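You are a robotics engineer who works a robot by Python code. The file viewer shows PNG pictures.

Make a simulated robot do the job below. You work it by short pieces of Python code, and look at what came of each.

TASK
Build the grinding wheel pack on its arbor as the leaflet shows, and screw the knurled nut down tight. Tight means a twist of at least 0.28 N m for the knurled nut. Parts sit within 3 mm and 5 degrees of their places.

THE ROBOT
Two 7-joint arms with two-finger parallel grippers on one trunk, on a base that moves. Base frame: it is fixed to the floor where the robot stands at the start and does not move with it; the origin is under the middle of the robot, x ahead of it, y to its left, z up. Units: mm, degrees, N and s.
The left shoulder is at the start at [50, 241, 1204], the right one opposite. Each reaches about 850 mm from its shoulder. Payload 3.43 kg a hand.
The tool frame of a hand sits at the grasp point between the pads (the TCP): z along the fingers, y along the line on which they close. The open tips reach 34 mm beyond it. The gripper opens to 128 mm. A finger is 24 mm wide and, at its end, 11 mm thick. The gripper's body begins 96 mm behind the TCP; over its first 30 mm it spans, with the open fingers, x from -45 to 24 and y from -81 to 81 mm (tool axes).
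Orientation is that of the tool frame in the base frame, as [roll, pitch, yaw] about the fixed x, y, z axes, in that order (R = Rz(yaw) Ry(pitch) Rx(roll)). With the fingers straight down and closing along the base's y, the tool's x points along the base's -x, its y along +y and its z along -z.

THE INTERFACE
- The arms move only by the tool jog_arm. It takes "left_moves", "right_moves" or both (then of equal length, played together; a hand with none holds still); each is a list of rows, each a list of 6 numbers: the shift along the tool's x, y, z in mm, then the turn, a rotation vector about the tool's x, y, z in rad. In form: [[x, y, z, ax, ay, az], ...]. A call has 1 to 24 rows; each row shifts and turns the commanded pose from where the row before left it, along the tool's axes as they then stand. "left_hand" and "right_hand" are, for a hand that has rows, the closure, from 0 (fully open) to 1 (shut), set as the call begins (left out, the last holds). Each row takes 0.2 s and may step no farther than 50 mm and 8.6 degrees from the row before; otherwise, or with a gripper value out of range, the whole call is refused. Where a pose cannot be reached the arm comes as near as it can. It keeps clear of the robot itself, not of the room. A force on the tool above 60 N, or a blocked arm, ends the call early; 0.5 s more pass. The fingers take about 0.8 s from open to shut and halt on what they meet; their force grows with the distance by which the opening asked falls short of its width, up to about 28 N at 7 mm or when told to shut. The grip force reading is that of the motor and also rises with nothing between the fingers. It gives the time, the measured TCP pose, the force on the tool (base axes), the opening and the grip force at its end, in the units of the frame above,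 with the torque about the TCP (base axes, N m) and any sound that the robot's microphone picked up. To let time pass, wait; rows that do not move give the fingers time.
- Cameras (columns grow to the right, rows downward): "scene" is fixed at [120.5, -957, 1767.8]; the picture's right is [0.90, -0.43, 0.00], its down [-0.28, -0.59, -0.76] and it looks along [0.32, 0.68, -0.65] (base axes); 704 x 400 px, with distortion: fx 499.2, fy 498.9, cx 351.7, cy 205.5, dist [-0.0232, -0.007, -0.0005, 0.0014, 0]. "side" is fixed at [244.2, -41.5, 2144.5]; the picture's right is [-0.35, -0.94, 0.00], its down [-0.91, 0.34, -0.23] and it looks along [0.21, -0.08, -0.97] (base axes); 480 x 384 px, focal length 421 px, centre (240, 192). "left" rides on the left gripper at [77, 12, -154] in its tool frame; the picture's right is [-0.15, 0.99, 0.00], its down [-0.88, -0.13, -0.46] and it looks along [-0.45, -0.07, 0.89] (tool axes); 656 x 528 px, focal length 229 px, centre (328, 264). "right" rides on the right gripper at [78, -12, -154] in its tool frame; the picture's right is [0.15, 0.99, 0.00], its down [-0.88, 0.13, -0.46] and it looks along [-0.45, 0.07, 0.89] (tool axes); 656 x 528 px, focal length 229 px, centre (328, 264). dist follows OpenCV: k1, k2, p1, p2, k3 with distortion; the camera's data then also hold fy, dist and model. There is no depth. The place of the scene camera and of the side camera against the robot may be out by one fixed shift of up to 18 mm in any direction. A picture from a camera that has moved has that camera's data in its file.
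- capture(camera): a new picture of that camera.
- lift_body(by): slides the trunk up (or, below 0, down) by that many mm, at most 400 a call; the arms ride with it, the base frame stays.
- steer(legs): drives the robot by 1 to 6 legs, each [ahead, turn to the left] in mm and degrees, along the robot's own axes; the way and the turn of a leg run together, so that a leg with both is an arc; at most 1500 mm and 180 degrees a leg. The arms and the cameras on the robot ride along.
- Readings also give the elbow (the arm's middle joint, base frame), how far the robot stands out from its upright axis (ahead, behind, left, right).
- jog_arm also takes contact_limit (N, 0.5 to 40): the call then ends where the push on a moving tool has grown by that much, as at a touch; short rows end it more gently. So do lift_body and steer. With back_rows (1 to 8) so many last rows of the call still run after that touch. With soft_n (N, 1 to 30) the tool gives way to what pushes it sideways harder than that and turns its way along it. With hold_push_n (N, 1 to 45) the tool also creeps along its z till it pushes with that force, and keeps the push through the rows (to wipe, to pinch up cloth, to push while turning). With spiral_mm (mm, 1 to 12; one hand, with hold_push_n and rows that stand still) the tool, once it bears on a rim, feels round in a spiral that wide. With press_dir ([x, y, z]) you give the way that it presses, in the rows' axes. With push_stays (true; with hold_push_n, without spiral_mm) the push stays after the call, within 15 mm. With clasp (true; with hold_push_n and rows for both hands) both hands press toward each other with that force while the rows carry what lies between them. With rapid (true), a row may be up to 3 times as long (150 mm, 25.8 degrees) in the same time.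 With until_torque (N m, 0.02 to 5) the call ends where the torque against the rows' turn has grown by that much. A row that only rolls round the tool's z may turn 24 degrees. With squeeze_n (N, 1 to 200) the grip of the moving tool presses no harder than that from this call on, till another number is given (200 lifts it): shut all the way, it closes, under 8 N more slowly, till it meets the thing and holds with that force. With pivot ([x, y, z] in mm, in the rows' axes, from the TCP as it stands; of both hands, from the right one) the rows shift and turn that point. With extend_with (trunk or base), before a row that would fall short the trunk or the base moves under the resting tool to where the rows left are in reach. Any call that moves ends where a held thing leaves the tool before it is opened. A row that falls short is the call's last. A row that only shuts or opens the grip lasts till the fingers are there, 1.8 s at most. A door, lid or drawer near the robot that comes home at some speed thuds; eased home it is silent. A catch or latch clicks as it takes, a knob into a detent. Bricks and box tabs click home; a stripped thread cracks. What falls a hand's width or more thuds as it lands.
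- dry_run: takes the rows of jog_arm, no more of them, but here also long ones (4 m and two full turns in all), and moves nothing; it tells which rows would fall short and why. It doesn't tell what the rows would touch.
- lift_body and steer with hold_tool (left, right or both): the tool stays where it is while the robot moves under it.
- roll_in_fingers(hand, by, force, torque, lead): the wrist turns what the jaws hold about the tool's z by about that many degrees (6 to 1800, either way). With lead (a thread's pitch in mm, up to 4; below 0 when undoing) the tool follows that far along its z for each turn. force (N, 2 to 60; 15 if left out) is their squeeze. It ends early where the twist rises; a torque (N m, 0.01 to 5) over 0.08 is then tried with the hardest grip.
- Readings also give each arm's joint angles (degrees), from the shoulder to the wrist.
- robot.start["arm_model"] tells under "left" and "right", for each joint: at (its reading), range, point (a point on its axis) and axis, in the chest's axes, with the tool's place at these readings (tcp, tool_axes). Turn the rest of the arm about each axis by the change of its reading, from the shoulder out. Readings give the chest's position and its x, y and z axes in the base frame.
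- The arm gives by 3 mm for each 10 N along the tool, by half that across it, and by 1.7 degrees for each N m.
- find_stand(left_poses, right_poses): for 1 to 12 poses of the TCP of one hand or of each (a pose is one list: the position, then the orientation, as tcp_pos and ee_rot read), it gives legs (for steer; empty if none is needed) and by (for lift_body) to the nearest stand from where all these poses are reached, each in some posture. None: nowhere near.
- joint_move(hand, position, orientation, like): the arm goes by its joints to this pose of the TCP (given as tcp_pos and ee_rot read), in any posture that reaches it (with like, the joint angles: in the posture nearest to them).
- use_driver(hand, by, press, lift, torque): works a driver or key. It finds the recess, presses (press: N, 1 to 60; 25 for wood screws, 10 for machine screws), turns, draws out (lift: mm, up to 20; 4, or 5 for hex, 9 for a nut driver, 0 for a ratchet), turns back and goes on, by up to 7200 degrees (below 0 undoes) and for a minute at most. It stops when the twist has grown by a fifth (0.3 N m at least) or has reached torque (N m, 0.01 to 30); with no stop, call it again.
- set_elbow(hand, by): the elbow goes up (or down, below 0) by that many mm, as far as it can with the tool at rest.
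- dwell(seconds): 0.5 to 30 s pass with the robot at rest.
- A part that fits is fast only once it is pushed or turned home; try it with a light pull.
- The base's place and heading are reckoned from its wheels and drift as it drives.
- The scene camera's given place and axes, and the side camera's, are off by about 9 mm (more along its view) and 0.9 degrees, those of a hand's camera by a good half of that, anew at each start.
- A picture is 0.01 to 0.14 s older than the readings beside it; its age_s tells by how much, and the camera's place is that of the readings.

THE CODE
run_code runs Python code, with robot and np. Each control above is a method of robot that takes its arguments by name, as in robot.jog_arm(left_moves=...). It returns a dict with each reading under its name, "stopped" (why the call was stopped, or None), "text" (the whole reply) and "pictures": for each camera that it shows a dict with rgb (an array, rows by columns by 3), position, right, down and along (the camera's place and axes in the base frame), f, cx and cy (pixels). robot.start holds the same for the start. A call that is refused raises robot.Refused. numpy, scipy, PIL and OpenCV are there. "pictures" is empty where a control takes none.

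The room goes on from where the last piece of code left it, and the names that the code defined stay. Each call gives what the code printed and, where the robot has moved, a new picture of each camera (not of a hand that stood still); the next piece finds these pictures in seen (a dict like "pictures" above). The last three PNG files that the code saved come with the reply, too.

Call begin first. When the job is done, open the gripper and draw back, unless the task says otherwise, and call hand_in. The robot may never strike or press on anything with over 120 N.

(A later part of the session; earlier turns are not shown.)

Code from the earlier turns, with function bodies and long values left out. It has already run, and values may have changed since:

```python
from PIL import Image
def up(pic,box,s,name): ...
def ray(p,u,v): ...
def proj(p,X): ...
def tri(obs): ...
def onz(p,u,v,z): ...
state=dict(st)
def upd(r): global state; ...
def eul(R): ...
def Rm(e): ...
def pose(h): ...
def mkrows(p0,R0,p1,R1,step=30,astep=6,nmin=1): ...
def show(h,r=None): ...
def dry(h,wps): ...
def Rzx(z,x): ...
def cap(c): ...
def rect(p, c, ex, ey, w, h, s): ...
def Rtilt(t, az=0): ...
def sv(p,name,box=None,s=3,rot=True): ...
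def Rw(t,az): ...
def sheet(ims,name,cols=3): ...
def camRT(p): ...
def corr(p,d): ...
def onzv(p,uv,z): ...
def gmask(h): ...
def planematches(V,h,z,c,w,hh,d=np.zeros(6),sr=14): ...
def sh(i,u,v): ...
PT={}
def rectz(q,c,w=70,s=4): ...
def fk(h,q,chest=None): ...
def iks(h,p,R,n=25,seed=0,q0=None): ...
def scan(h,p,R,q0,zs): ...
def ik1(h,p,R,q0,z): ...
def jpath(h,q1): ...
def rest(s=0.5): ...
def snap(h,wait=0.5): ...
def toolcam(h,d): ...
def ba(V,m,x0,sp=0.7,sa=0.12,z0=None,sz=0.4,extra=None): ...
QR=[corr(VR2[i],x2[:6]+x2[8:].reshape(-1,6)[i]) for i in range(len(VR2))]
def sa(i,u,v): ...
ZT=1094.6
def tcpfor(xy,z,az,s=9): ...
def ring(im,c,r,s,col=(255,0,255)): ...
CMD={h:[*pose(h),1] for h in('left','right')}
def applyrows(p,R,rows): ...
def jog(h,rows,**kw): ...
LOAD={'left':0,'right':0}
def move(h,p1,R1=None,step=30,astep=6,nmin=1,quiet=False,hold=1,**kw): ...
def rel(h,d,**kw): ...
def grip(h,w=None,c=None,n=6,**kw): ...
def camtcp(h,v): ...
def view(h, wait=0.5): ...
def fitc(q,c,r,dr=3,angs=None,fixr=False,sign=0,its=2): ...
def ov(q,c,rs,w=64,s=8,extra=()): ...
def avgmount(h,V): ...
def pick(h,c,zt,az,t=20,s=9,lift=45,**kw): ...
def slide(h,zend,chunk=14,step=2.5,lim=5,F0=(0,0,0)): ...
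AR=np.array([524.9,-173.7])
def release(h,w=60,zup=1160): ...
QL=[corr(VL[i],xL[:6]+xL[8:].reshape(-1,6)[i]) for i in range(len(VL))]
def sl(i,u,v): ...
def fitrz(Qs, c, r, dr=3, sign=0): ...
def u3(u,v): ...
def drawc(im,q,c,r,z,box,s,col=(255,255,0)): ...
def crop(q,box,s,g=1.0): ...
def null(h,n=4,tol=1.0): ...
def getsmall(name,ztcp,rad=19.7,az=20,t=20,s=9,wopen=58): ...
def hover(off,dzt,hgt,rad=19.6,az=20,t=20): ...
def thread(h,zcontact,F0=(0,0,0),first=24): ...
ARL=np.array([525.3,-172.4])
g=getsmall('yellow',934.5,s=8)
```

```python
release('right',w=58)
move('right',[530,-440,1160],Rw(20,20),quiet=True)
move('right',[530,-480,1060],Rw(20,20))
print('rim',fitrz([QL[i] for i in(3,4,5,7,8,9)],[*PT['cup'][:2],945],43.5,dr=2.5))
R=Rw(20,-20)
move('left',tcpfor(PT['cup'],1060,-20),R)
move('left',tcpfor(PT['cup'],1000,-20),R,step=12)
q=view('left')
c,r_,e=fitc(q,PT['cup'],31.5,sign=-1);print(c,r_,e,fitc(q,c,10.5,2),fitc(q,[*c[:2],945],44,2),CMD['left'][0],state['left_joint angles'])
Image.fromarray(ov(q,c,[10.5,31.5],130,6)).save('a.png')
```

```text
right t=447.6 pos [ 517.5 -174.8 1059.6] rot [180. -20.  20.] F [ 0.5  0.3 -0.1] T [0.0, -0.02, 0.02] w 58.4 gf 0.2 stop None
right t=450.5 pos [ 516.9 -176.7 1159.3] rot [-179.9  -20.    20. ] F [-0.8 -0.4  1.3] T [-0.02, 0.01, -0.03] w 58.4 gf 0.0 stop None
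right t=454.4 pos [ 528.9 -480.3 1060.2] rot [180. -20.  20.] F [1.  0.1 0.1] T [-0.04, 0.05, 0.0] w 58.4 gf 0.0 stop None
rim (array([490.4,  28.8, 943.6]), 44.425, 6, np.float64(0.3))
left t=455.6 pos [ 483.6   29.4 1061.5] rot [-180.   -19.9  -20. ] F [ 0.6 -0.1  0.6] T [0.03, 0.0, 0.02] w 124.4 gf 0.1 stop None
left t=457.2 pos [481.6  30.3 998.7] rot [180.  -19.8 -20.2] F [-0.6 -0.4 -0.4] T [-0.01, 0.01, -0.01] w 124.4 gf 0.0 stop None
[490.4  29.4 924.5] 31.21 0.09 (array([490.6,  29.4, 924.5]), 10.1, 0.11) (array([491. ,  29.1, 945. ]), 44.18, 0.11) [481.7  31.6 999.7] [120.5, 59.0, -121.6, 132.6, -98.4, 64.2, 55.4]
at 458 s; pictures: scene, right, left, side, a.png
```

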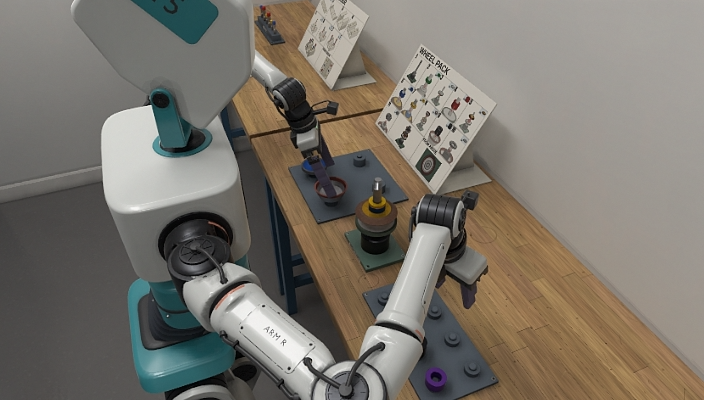

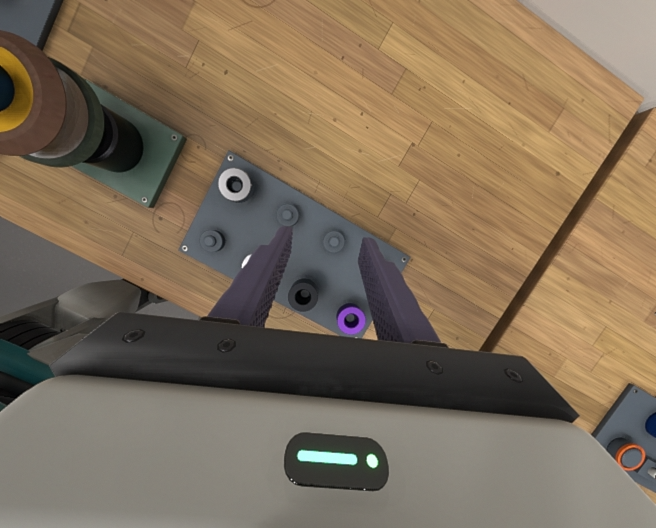

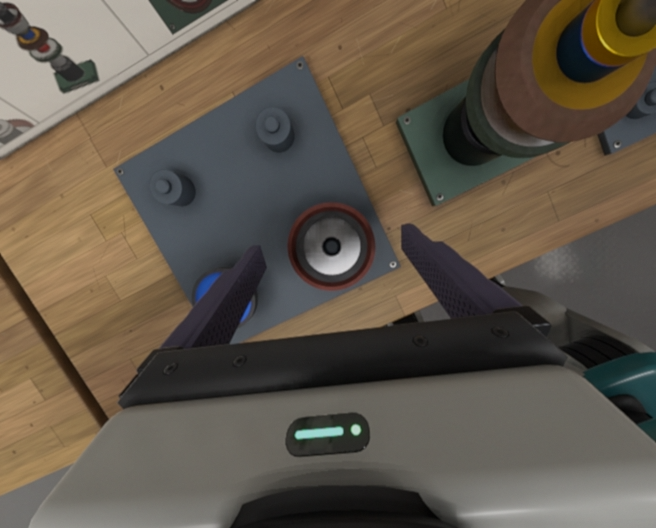

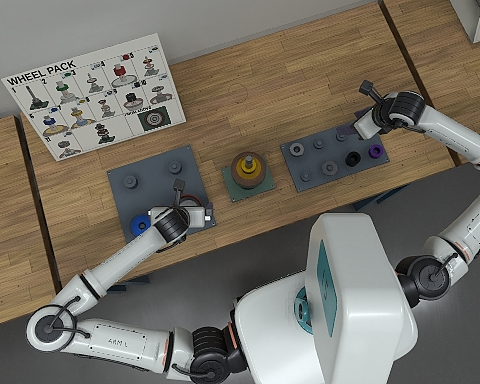

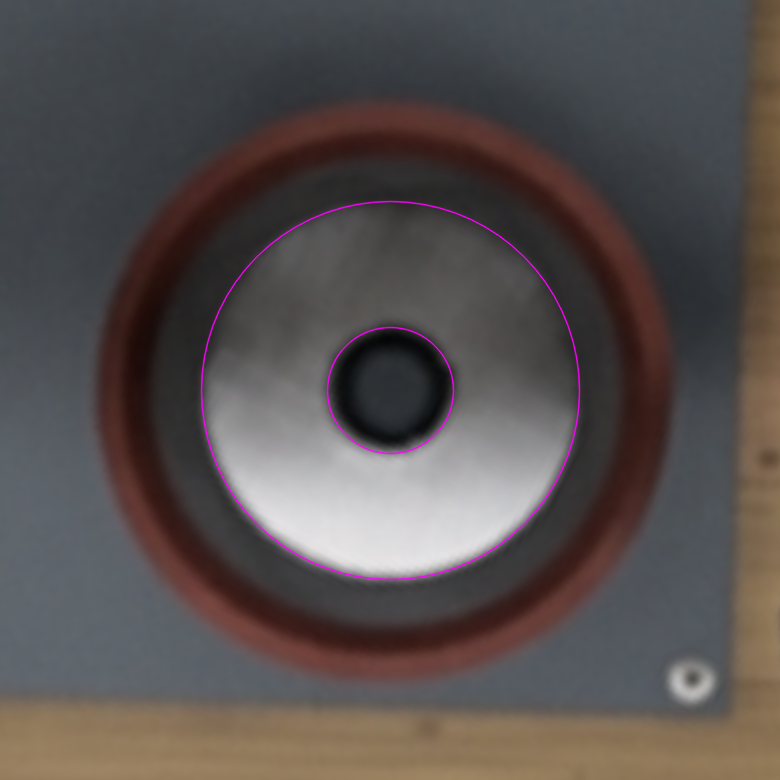

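```python
grip('left',w=110)
if pick('left',c,964,-20,s=7.5):
    dzt=924.5-CMD['left'][0][2]
    r=rel('left',[0,0,14],step=2,hold=3)
    r=rel('left',[0,0,50],step=8,hold=3)
    q=view('left');show('left')
    c2,r_,e=fitc(q,[*c[:2],CMD['left'][0][2]+dzt],31.3,sign=-1);print(c2,r_,e,fitc(q,c2,10.3,2),fitc(q,c2+[0,0,19.5],44.4,2),CMD['left'][0])
    Image.fromarray(ov(q,c2,[10.3,31.3],130,6)).save('a.png')
```

```text
left t=459.3 pos [481.5  30.4 998.8] rot [179.9 -19.8 -20.1] F [ 0.3  0.4 -0.1] T [0.0, 0.0, -0.01] w 110.1 gf 0.1 stop None
left t=462.1 pos [483.5  31.6 963.6] rot [179.9 -19.8 -20.1] F [ 0.6 -0.2  0. ] T [-0.02, 0.02, 0.01] w 110.1 gf 0.0 stop None
left t=464.3 pos [483.5  32.8 963.2] rot [179.9 -19.8 -20.1] F [-0.1 -0.1  0.4] T [0.01, 0.03, 0.02] w 87.7 gf 28.0 stop None
left t=464.8 pos [483.5  32.8 963.2] rot [179.9 -19.8 -20.1] F [-0.4 -0.5  0.9] T [0.05, -0.01, -0.02] w 87.7 gf 28.2 stop None
left t=466.9 pos [484.6  33.6 977.9] rot [179.9 -19.8 -20.1] F [-1.   0.7 -0.8] T [0.02, -0.02, 0.02] w 87.7 gf 27.5 stop None
left t=469.0 pos [ 482.8   32.9 1027.8] rot [179.8 -19.7 -20.1] F [-0.8  0.1 -1.2] T [-0.01, 0.02, 0.0] w 87.7 gf 28.1 stop None
left t=469.5 pos [ 482.8   32.9 1027.7] rot [179.8 -19.7 -20.1] F [-0.5  0.2 -2.7] T [-0.04, 0.0, -0.01] w 87.7 gf 28.1 stop None
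[490.1  29.9 988.5] 30.98 0.11 (array([490.1,  29.8, 988.5]), 10.93, 0.11) (array([ 490.3,   29.8, 1008. ]), 44.11, 0.1) [ 483.5   32.5 1027.9]
at 470 s; pictures: scene, left, side, a.png
```

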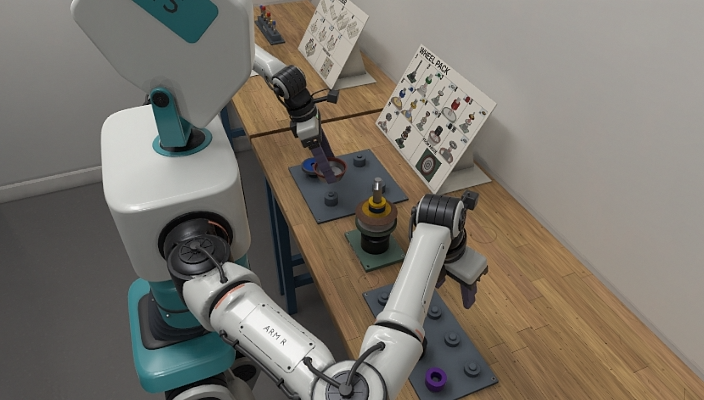

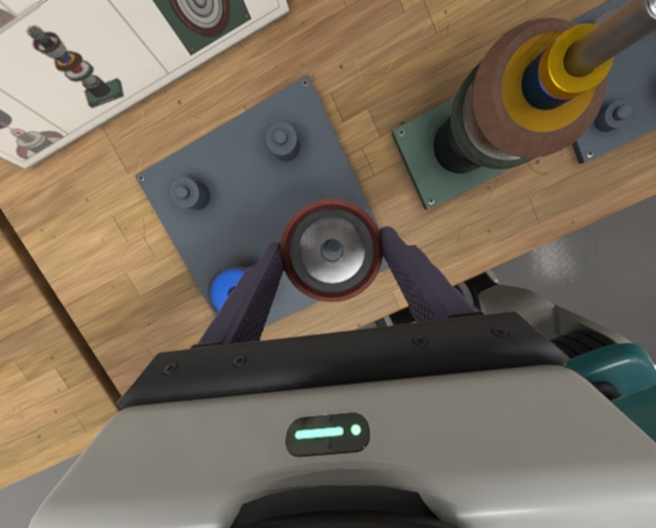

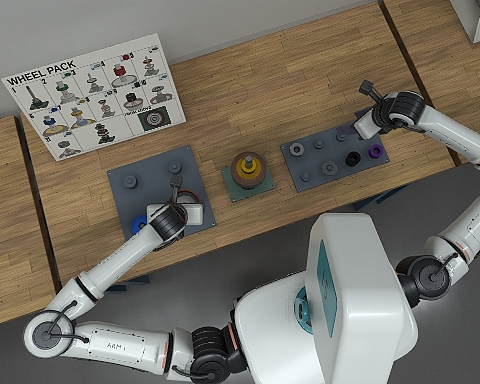

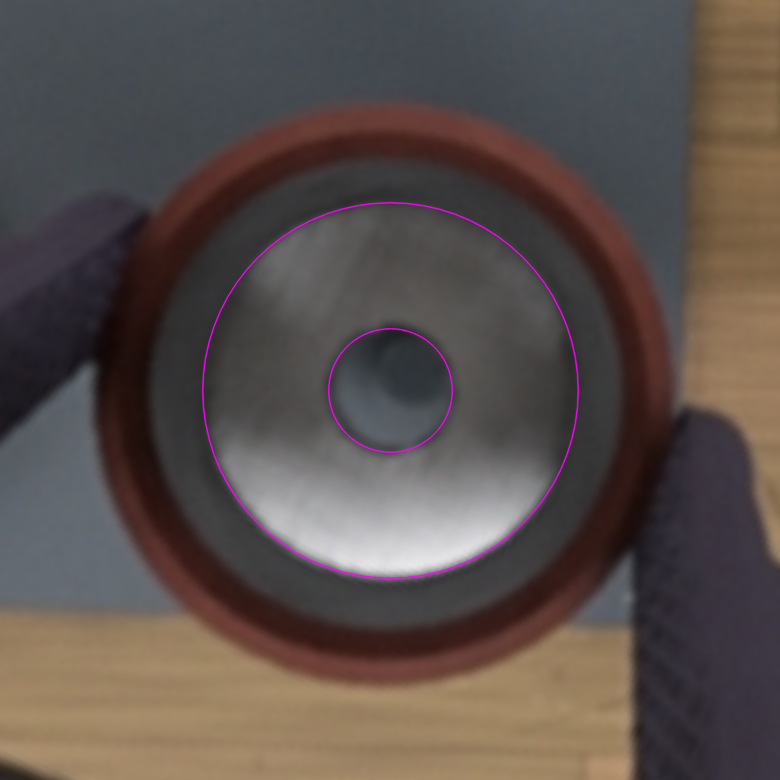

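```python
LOAD['left']=1.5
off=c2[:2]-CMD['left'][0][:2]
move('left',[510,30,1175],R,step=15)
move('left',[*(ARL-off),1175],R,step=15)
move('left',[*(ARL-off),ZT+6+10.5-dzt],R,step=6)
q=view('left')
ch,r_,e=fitc(q,[*ARL,CMD['left'][0][2]+dzt],31.2,sign=-1);print('part',ch,r_,e,fitc(q,ch+[0,0,19.5],44.4,2),CMD['left'][0])
sheet([ov(q,ch,[31.2,10.3],110,6),ov(q,[*ARL,ZT],[7.5,10],44,15)],'a.png',2)
```

```text
left t=472.0 pos [ 508.5   30.8 1175.9] rot [-180.   -19.9  -20. ] F [ 0.9  0.4 -1. ] T [-0.01, 0.0, -0.03] w 87.7 gf 27.8 stop None
left t=475.3 pos [ 519.2 -170.  1177.7] rot [-180.   -19.9  -19.9] F [-0.7  0.6 -1.4] T [-0.03, 0.01, 0.0] w 87.7 gf 27.9 stop None
left t=476.5 pos [ 519.5 -170.2 1150.2] rot [-180.   -19.9  -20. ] F [ 0.3  0.3 -1.8] T [0.0, 0.01, 0.02] w 87.7 gf 28.2 stop None
part [ 525.  -172.2 1111. ] 30.5 0.2 (array([ 525.8, -172.6, 1130.5]), 44.05, 0.08) [ 518.9 -170.  1150.4]
at 477 s; pictures: scene, left, side, a.png
```

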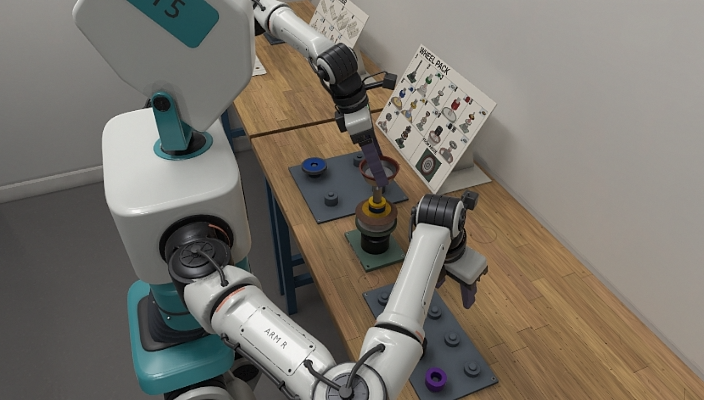

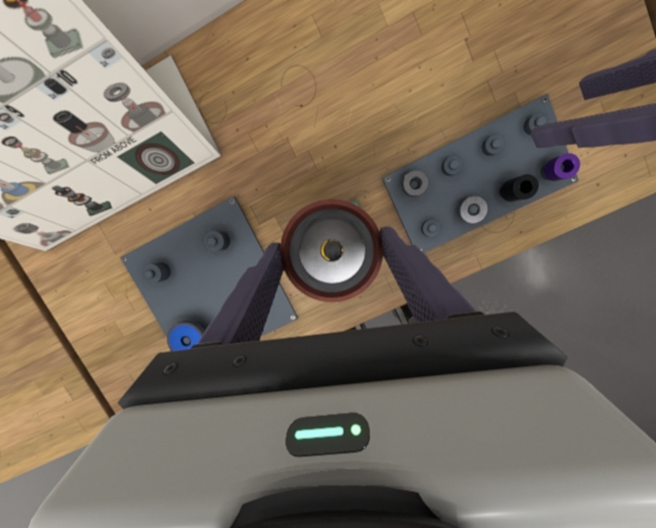

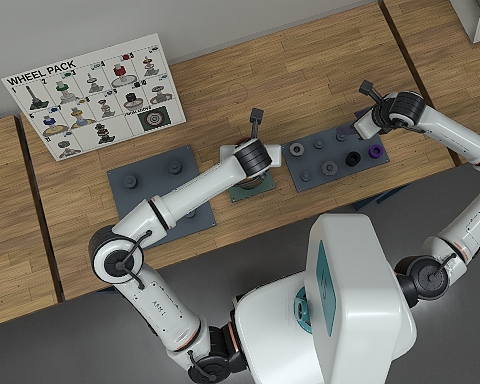

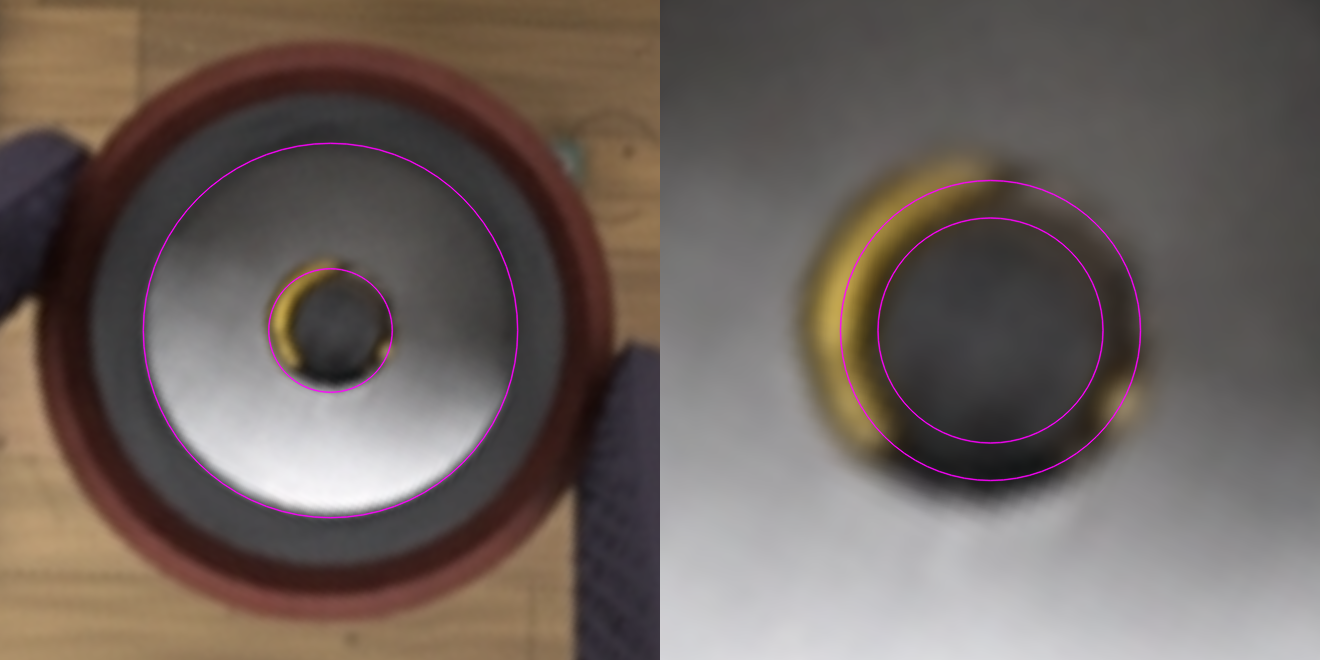

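```python
rel('left',[-0.7,-0.1,0])
ok=thread('left',1083,F0=(0,0,-1.5),first=20)
```

```text
left t=477.5 pos [ 519.5 -170.2 1149.8] rot [-180.   -19.9  -19.9] F [-0.4 -0.7 -1.8] T [-0.03, 0.01, 0.0] w 87.7 gf 27.7 stop None
left t=481.5 pos [ 519.6 -170.2 1130.8] rot [-180.   -19.9  -19.8] F [-1.4  0.4 -0.1] T [-0.01, 0.08, 0.0] w 87.7 gf 27.9 stop None
left t=483.0 pos [ 519.6 -170.2 1130.5] rot [-179.9  -20.1  -19.9] F [-0.5 -0.2 -1.7] T [-0.03, 0.04, 0.01] w 87.7 gf 28.1 stop None
left t=486.0 pos [ 518.5 -169.7 1115.8] rot [-179.9  -20.1  -19.9] F [ 0.  -0.2 -1.8] T [0.03, 0.01, 0.0] w 87.7 gf 27.8 stop None
left t=488.2 pos [ 519.1 -170.5 1102.1] rot [-179.9  -20.1  -19.9] F [-0.4 -0.8 -1.2] T [0.01, 0.02, 0.0] w 87.7 gf 28.3 stop None
left t=490.4 pos [ 518.6 -169.9 1090.6] rot [-179.9  -20.1  -19.9] F [ 0.5 -0.1 -1.8] T [0.0, 0.0, 0.02] w 87.7 gf 27.8 stop None
left t=492.9 pos [ 518.5 -169.  1083.4] rot [-179.9  -20.   -19.8] F [-0.4 -0.2 -0.1] T [-0.05, -0.04, 0.01] w 87.7 gf 27.7 stop stopped in row 10 (left hand): the force on the tool changed by as much as was asked; the commanded pose now lies on the row's line, as far along as the tool got
left t=493.4 pos [ 518.5 -169.1 1083.4] rot [-179.9  -20.   -19.8] F [-0.2  0.   0.2] T [0.0, -0.02, 0.0] w 87.7 gf 27.6 stop None
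contact True expected 1083 [ 518.5 -169.  1083.4] [ 517.6 -169.5 1084.4]
at 493 s; pictures: scene, left, side
```

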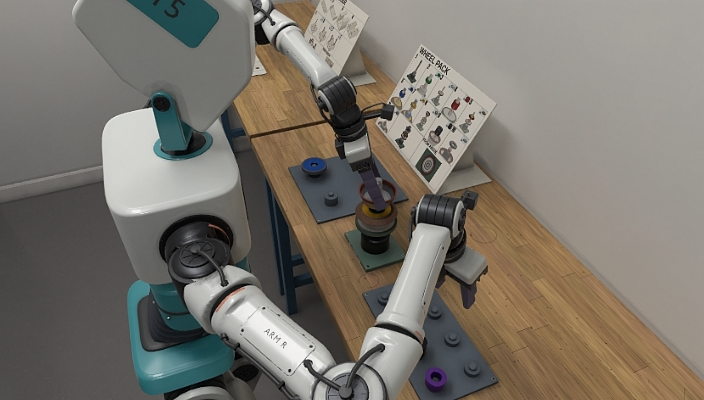

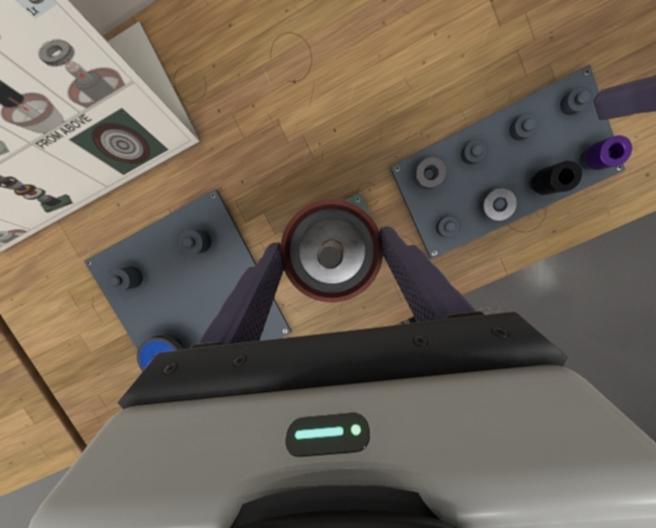

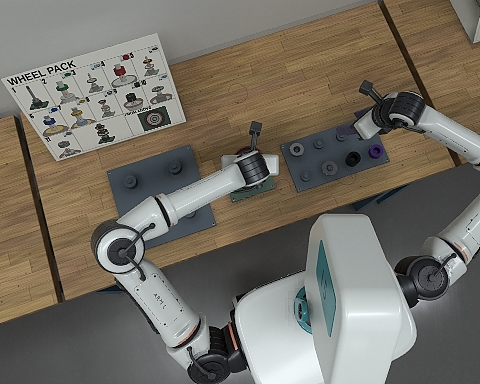

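```python
LOAD['left']=0
release('left',w=112)
move('left',[560,40,1160],Rw(20,-20),quiet=True)
OBS=([600,40,1040],Rw(65,-100))
r=dry('left',[([590,60,1090],Rw(40,-70)),OBS])
if 'every row' in r['text']:
    move('left',[590,60,1090],Rw(40,-70));move('left',*OBS,step=20)
    qo=view('left');print(state['left_joint angles'],qo['position'])
    Image.fromarray(crop(qo,[220,40,440,300],5,1.3)).save('a.png')
print('black',fitrz([QR[i] for i in(0,1,3,4,5,6)],PT['black'],10.5,dr=2.5,sign=1))
print('nut',fitrz([QR[i] for i in(0,1,2,4,5,6)],PT['nut'],10.3,dr=2.5,sign=1))
print('washer',fitrz([QR[i] for i in(0,1,2,4,5,6)],PT['washer'],22.8,dr=2.5,sign=-1))
```

```text
left t=495.1 pos [ 518.5 -169.1 1083.4] rot [-179.9  -20.   -19.8] F [-0.4  0.4  0.3] T [0.03, 0.03, -0.01] w 111.6 gf 0.1 stop None
left t=497.7 pos [ 518.3 -169.6 1159.6] rot [-179.9  -20.   -19.8] F [0.1 0.1 0.4] T [0.0, -0.01, -0.02] w 111.6 gf 0.1 stop None
every row is in reach
left t=502.3 pos [ 589.9   59.7 1090.6] rot [-180.   -40.1  -70. ] F [-1.2 -0.8  0.3] T [-0.01, 0.04, -0.02] w 111.6 gf 0.1 stop None
left t=504.1 pos [ 600.4   39.  1040.7] rot [-179.7  -65.2 -100.3] F [-0.3  0.3 -0.2] T [0.01, -0.02, 0.0] w 111.6 gf 0.1 stop None
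[83.0, 50.2, -90.8, 60.8, -25.3, 84.8, -96.0] [ 610.3  148.6 1179.3]
black (array([ 462.5, -486.6,  930.1]), 10.76, 6, np.float64(0.1))
nut (array([ 551. , -342.6,  916.1]), 10.53, 6, np.float64(0.1))
washer (array([ 463.5, -414.6,  905. ]), 22.785, 6, np.float64(0.2))
at 505 s; pictures: scene, left, side, a.png
```

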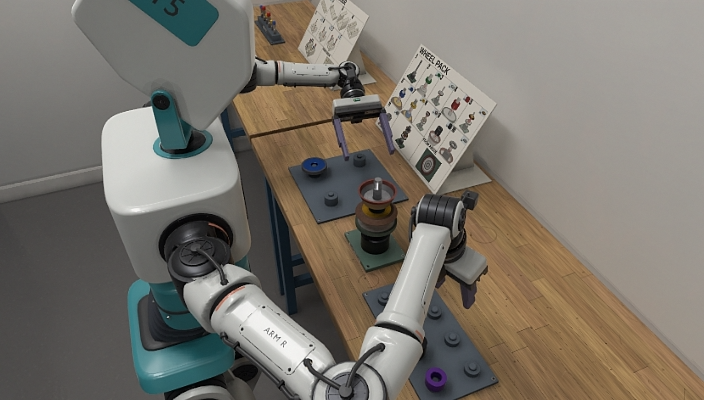

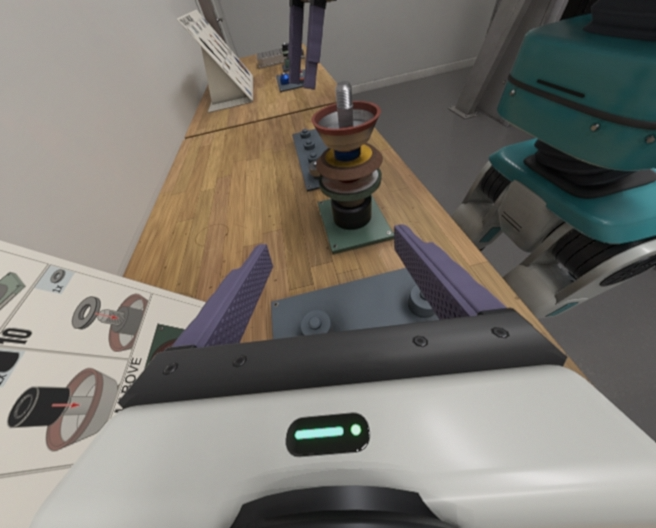

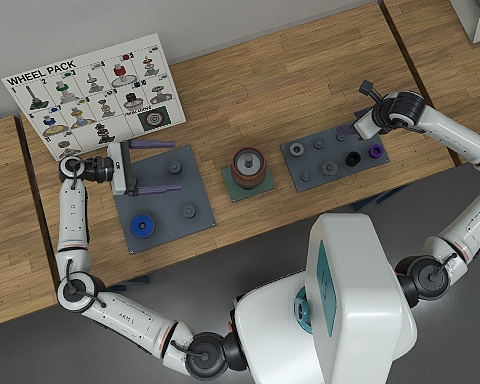

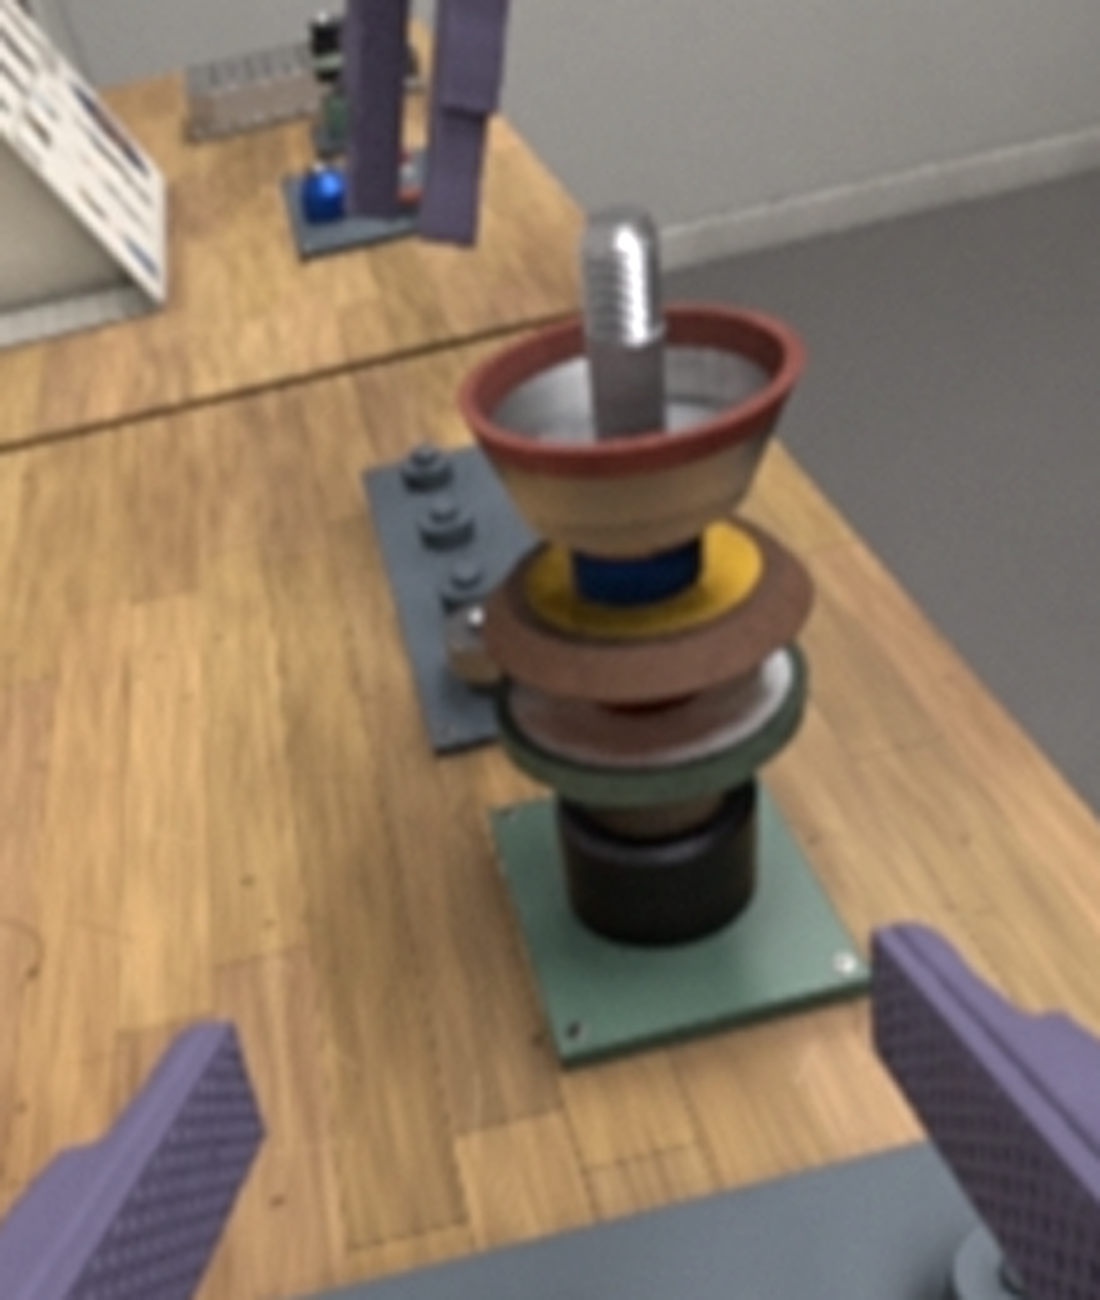

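```python
PT['black']=np.array([462.5,-486.6,930.]);PT['nut']=np.array([551,-342.6,916.]);PT['washer']=np.array([463.5,-414.6,905.])
g=getsmall('black',954,s=6.5)
if g is not None:
    h='right';off,dzt=g
    move(h,[CMD[h][0][0]+30,-400,1180],Rw(20,20),quiet=True)
    move(h,[*(AR-off),1180],Rw(20,20),step=25,quiet=True)
    move(h,[*(AR-off),ZT+6+30-dzt],Rw(20,20),step=6)
    q=view(h);ch,r_,e=fitc(q,[*AR,CMD[h][0][2]+dzt],19.6,angs=np.r_[-30:70:4,150:250:4]);print('part',ch,r_,e,CMD[h][0],state['right_joint angles'])
    sheet([np.clip(i*1.8,0,255).astype(np.uint8) for i in [ov(q,ch,[20,10.3],50,12),ov(q,[*AR,ZT],[7.5,10],50,12)]],'b.png',2)
```

```text
right t=507.2 pos [ 455.2 -487.3  978.3] rot [-179.9  -20.    20. ] F [-0.7  0.1  0.3] T [-0.05, -0.03, 0.0] w 58.4 gf 0.0 stop None
black [ 462.6 -487.1  930. ] 19.41 0.05
right t=509.9 pos [ 456.2 -489.2  952.6] rot [180. -20.  20.] F [ 0.  -0.6 -0.1] T [-0.02, -0.01, 0.03] w 58.4 gf 0.1 stop None
right t=512.1 pos [ 456.2 -489.1  952.7] rot [180. -20.  20.] F [-0.6 -0.1  0.4] T [-0.01, 0.0, -0.04] w 38.7 gf 28.1 stop None
right t=512.6 pos [ 456.2 -489.1  952.7] rot [180. -20.  20.] F [0.4 0.1 0.3] T [-0.06, -0.02, 0.0] w 38.7 gf 27.8 stop None
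right t=515.6 pos [ 456.1 -490.3 1007.7] rot [180. -20.  20.] F [ 1.  -0.4 -0.3] T [-0.01, 0.01, 0.02] w 38.7 gf 28.1 stop None
held [ 462.2 -487.8  984.2] 19.54 0.04 (array([ 462.1, -487.8,  984.2]), 10.38, 0.11)
right t=521.9 pos [ 519.1 -176.4 1154.3] rot [180.  -20.   19.9] F [ 0.2  0.6 -1.1] T [-0.01, -0.01, -0.01] w 38.2 gf 27.5 stop None
part [ 524.9 -174.  1130.6] 19.58 0.09 [ 519.  -175.6 1154.3] [107.9, 17.5, -78.5, 99.3, -87.9, 94.1, 61.6]
at 522 s; pictures: scene, right, side, a.png, b.png
```

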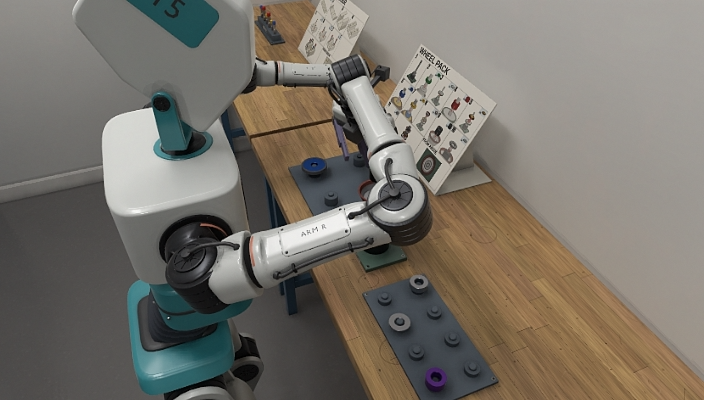

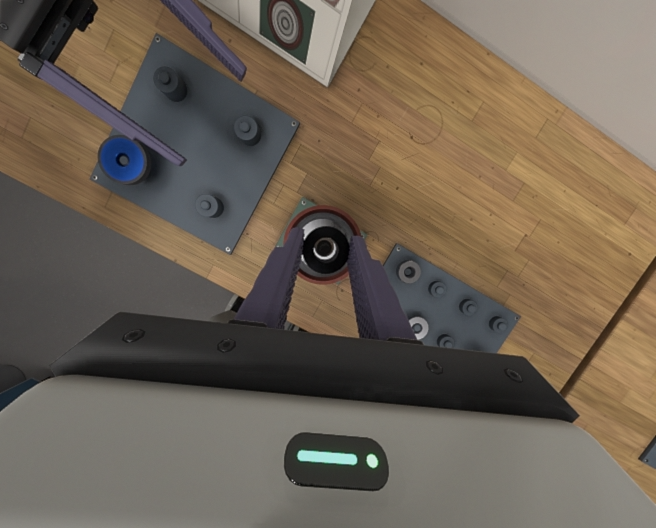

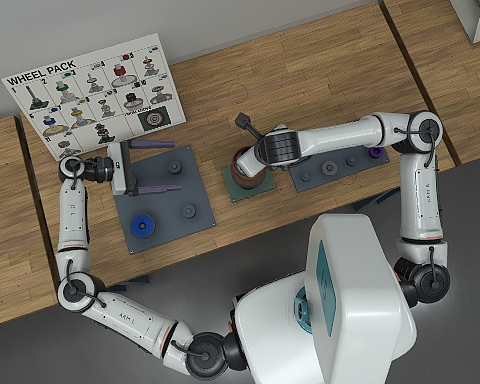

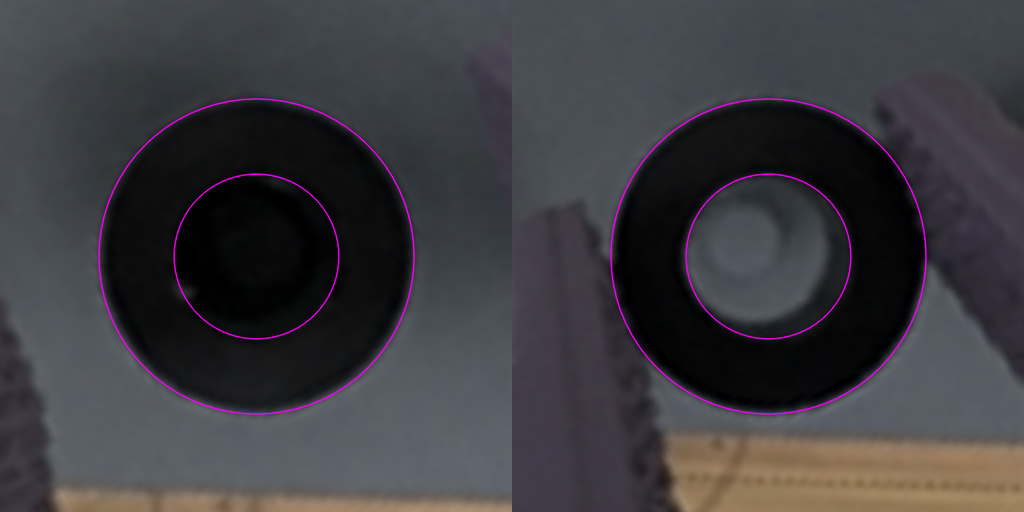

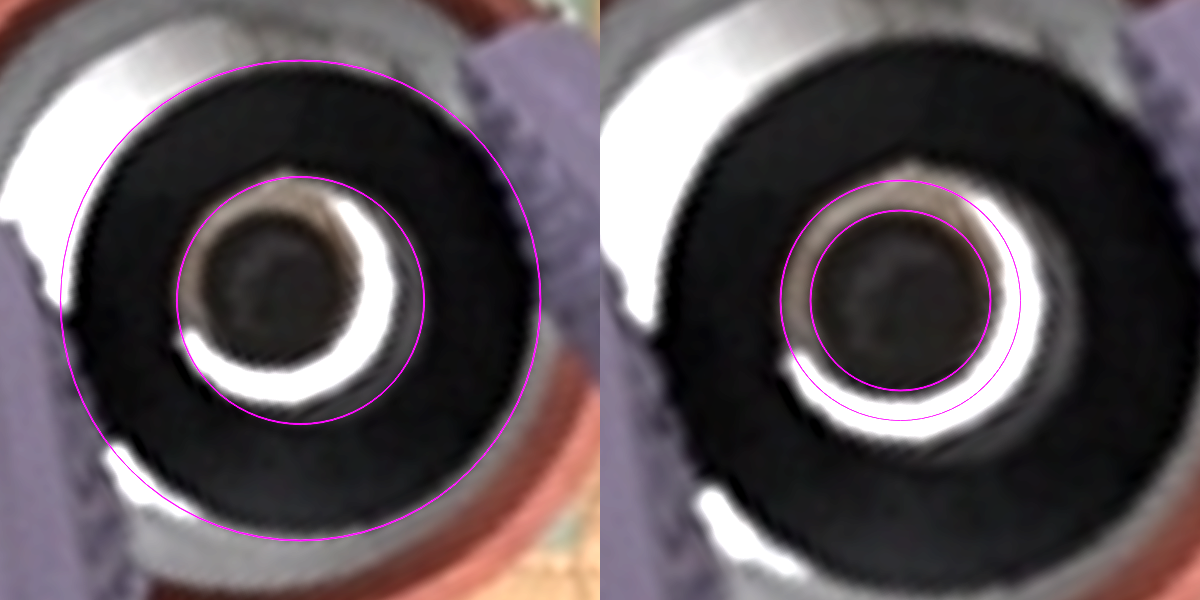

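```python
rel('right',[-0.2,0.5,0])
ok=thread('right',1044+30-g[1],first=22)
qo=view('left',0);Image.fromarray(crop(qo,[280,30,410,180],7,1.4)).save('a.png')
```

```text
right t=522.9 pos [ 519.1 -174.2 1153.2] rot [180. -20.  20.] F [ 0.7 -0.4 -0.9] T [0.0, -0.02, 0.01] w 38.2 gf 27.8 stop None
right t=527.1 pos [ 519.5 -175.1 1132.9] rot [180. -20.  20.] F [ 0.1  0.1 -1.4] T [0.02, -0.02, 0.0] w 38.2 gf 27.5 stop None
right t=530.1 pos [ 519.1 -175.5 1117.5] rot [180. -20.  20.] F [-0.2 -0.3 -0.7] T [0.02, 0.01, 0.04] w 38.2 gf 28.2 stop None
right t=532.3 pos [ 517.8 -174.4 1103.4] rot [180. -20.  20.] F [ 0.  -0.2 -0.7] T [0.03, -0.04, -0.02] w 38.2 gf 27.6 stop None
right t=535.3 pos [ 519.2 -174.6 1095.9] rot [180. -20.  20.] F [0.1 0.1 0.3] T [-0.01, 0.0, 0.02] w 38.2 gf 27.1 stop stopped in row 12 (right hand): the force on the tool changed by as much as was asked; the commanded pose now lies on the row's line, as far along as the tool got
right t=535.8 pos [ 519.2 -174.6 1095.9] rot [180. -20.  20.] F [ 0.1 -0.4  0.4] T [-0.05, -0.02, 0.0] w 38.2 gf 27.5 stop None
contact True expected 1097.7 [ 519.2 -174.6 1095.9] [ 518.2 -175.1 1097.2]
at 536 s; pictures: scene, right, side, a.png
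```

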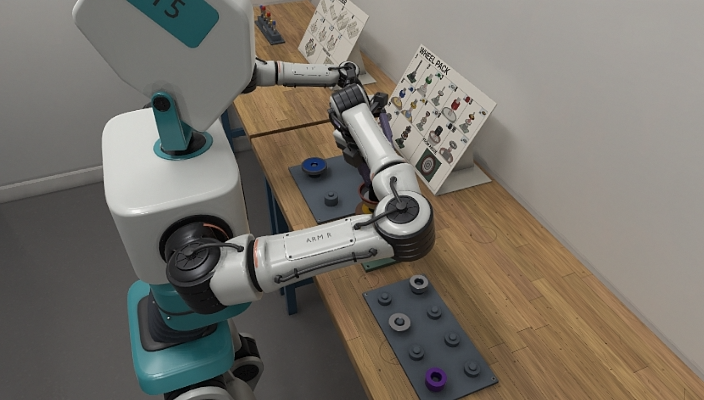

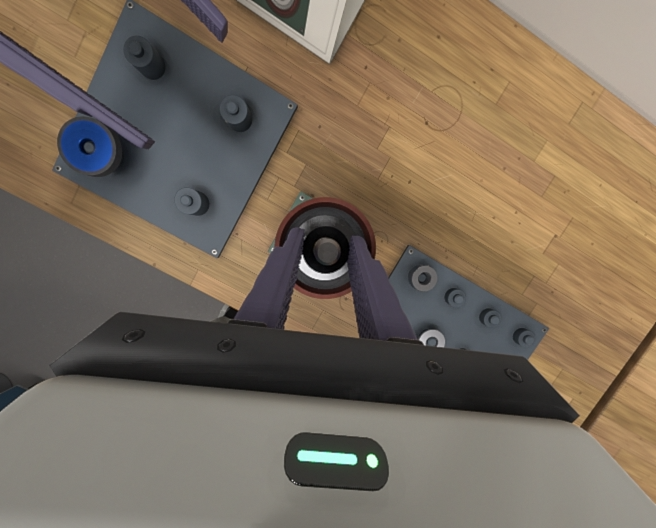

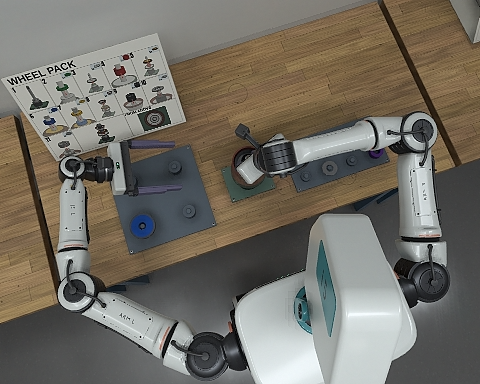

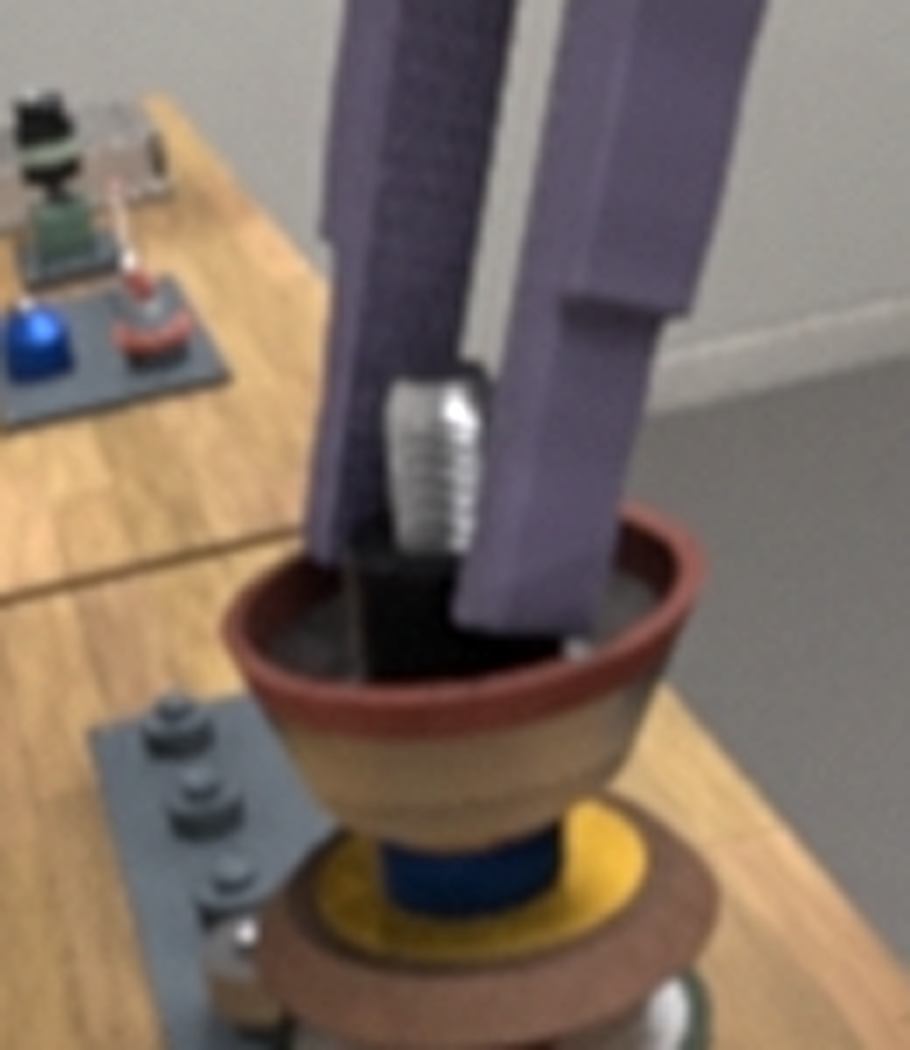

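```python
release('right',w=46)
move('right',[530,-380,1160],Rw(20,20),quiet=True)
g=getsmall('washer',931.5,rad=22.8,s=8.5,wopen=64)
if g is not None:ch,q=hover(*g,5,rad=22.7)
```

```text
right t=537.8 pos [ 519.2 -174.6 1095.9] rot [180. -20.  20.] F [ 1.2 -0.2 -0.5] T [-0.02, 0.03, 0.01] w 45.7 gf 0.0 stop None
right t=540.3 pos [ 519.8 -172.7 1160.1] rot [180. -20.  20.] F [0.4 0.6 0.5] T [0.01, -0.01, -0.02] w 45.7 gf 0.0 stop None
right t=544.0 pos [ 530.3 -382.1 1161.6] rot [180. -20.  20.] F [0.7 0.1 0.2] T [0.03, -0.01, 0.02] w 63.3 gf 0.0 stop None
right t=547.3 pos [ 455.  -417.   964.8] rot [180.  -20.1  20. ] F [-0.1  1.3  0.6] T [0.01, 0.02, 0.0] w 63.3 gf 0.0 stop None
washer [ 463.3 -414.6  905. ] 22.53 0.1
right t=550.5 pos [ 455.5 -418.4  931.2] rot [180.  -20.1  20. ] F [0.6 0.5 0.2] T [0.03, 0.03, -0.02] w 63.3 gf 0.1 stop None
right t=552.7 pos [ 455.4 -418.5  931.1] rot [-179.9  -20.1   20. ] F [-0.3 -0.6  1.2] T [0.01, 0.01, 0.02] w 44.7 gf 28.6 stop None
right t=553.2 pos [ 455.4 -418.5  931.1] rot [-179.9  -20.1   20. ] F [-0.3  0.5  0.3] T [0.0, -0.02, -0.02] w 44.7 gf 28.4 stop None
right t=556.2 pos [ 454.3 -417.2  986.6] rot [-179.9  -20.1   20. ] F [ 1.1  0.8 -0.4] T [-0.03, -0.01, 0.01] w 44.7 gf 27.7 stop None
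held [ 463.3 -415.   959.5] 22.61 0.17 (array([ 463.2, -415.2,  959.5]), 10.94, 0.22)
right t=562.4 pos [ 514.7 -175.4 1132.2] rot [180. -20.  20.] F [ 0.6  0.2 -0.3] T [0.01, 0.02, -0.04] w 44.7 gf 28.1 stop None
part [ 524.6 -173.7 1106.4] 22.56 0.1 [ 516.2 -176.1 1132.8]
at 563 s; pictures: scene, right, side, a.png, b.png
```

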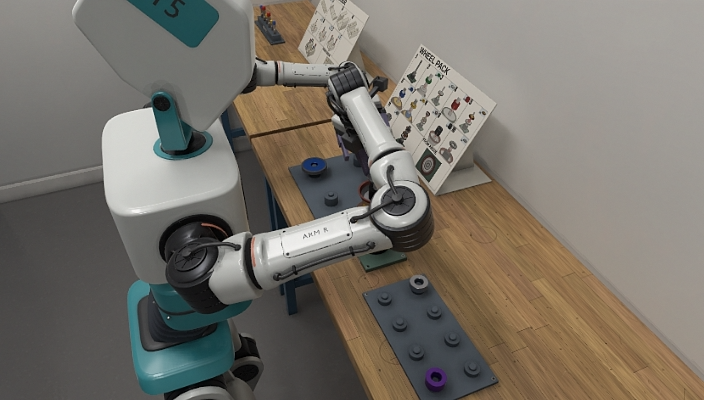

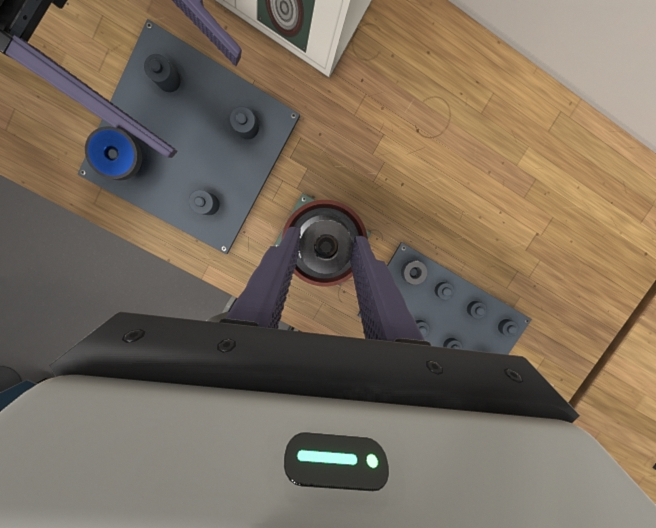

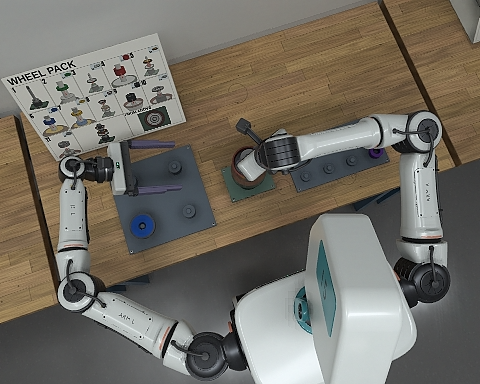

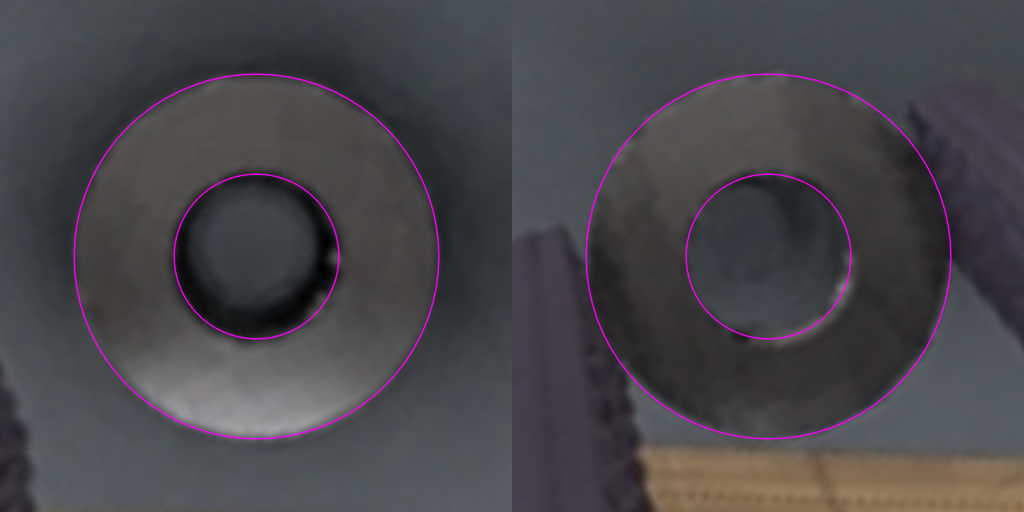

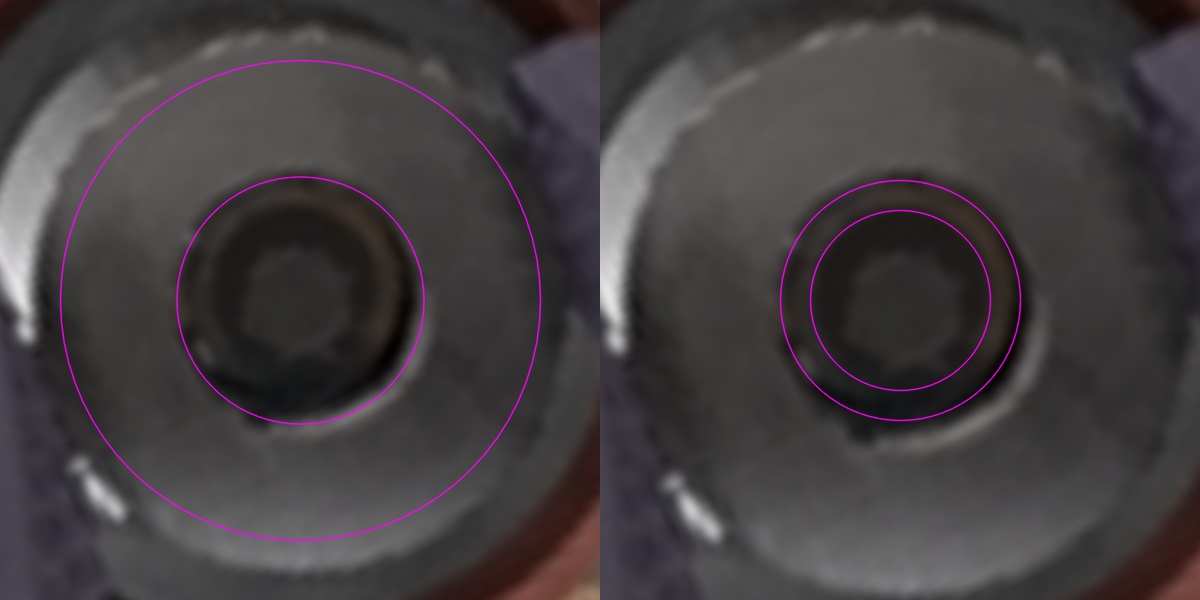

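```python
rel('right',[0.2,0.2,0])
ok=thread('right',1073+5-g[1],first=19)
qo=view('left',0);Image.fromarray(crop(qo,[280,30,410,180],7,1.4)).save('a.png')
```

```text
right t=563.4 pos [ 514.9 -175.6 1132.3] rot [-179.9  -20.    20. ] F [-0.1  0.  -1.3] T [0.0, 0.0, 0.02] w 44.7 gf 27.7 stop None
right t=567.2 pos [ 517.  -176.2 1112.5] rot [-179.9  -20.    20. ] F [-0.6  0.7 -0.2] T [-0.01, -0.06, 0.0] w 44.7 gf 27.9 stop None
right t=569.0 pos [ 516.7 -176.2 1109.6] rot [-179.9  -20.    20. ] F [ 0.  -0.4 -0.1] T [0.0, 0.0, 0.01] w 44.7 gf 27.8 stop None
right t=571.5 pos [ 516.2 -176.1 1104.7] rot [-179.9  -20.    20. ] F [ 0.2 -0.5  0.8] T [0.0, -0.01, 0.0] w 44.7 gf 28.1 stop stopped in row 10 (right hand): the force on the tool changed by as much as was asked; the commanded pose now lies on the row's line, as far along as the tool got
right t=572.0 pos [ 516.2 -176.1 1104.7] rot [-179.9  -20.    20. ] F [ 0.4 -0.3  0. ] T [0.01, 0.0, -0.01] w 44.7 gf 28.3 stop None
contact True expected 1104.4 [ 516.2 -176.1 1104.7] [ 516.1 -175.  1105.2]
at 572 s; pictures: scene, right, side, a.png
```

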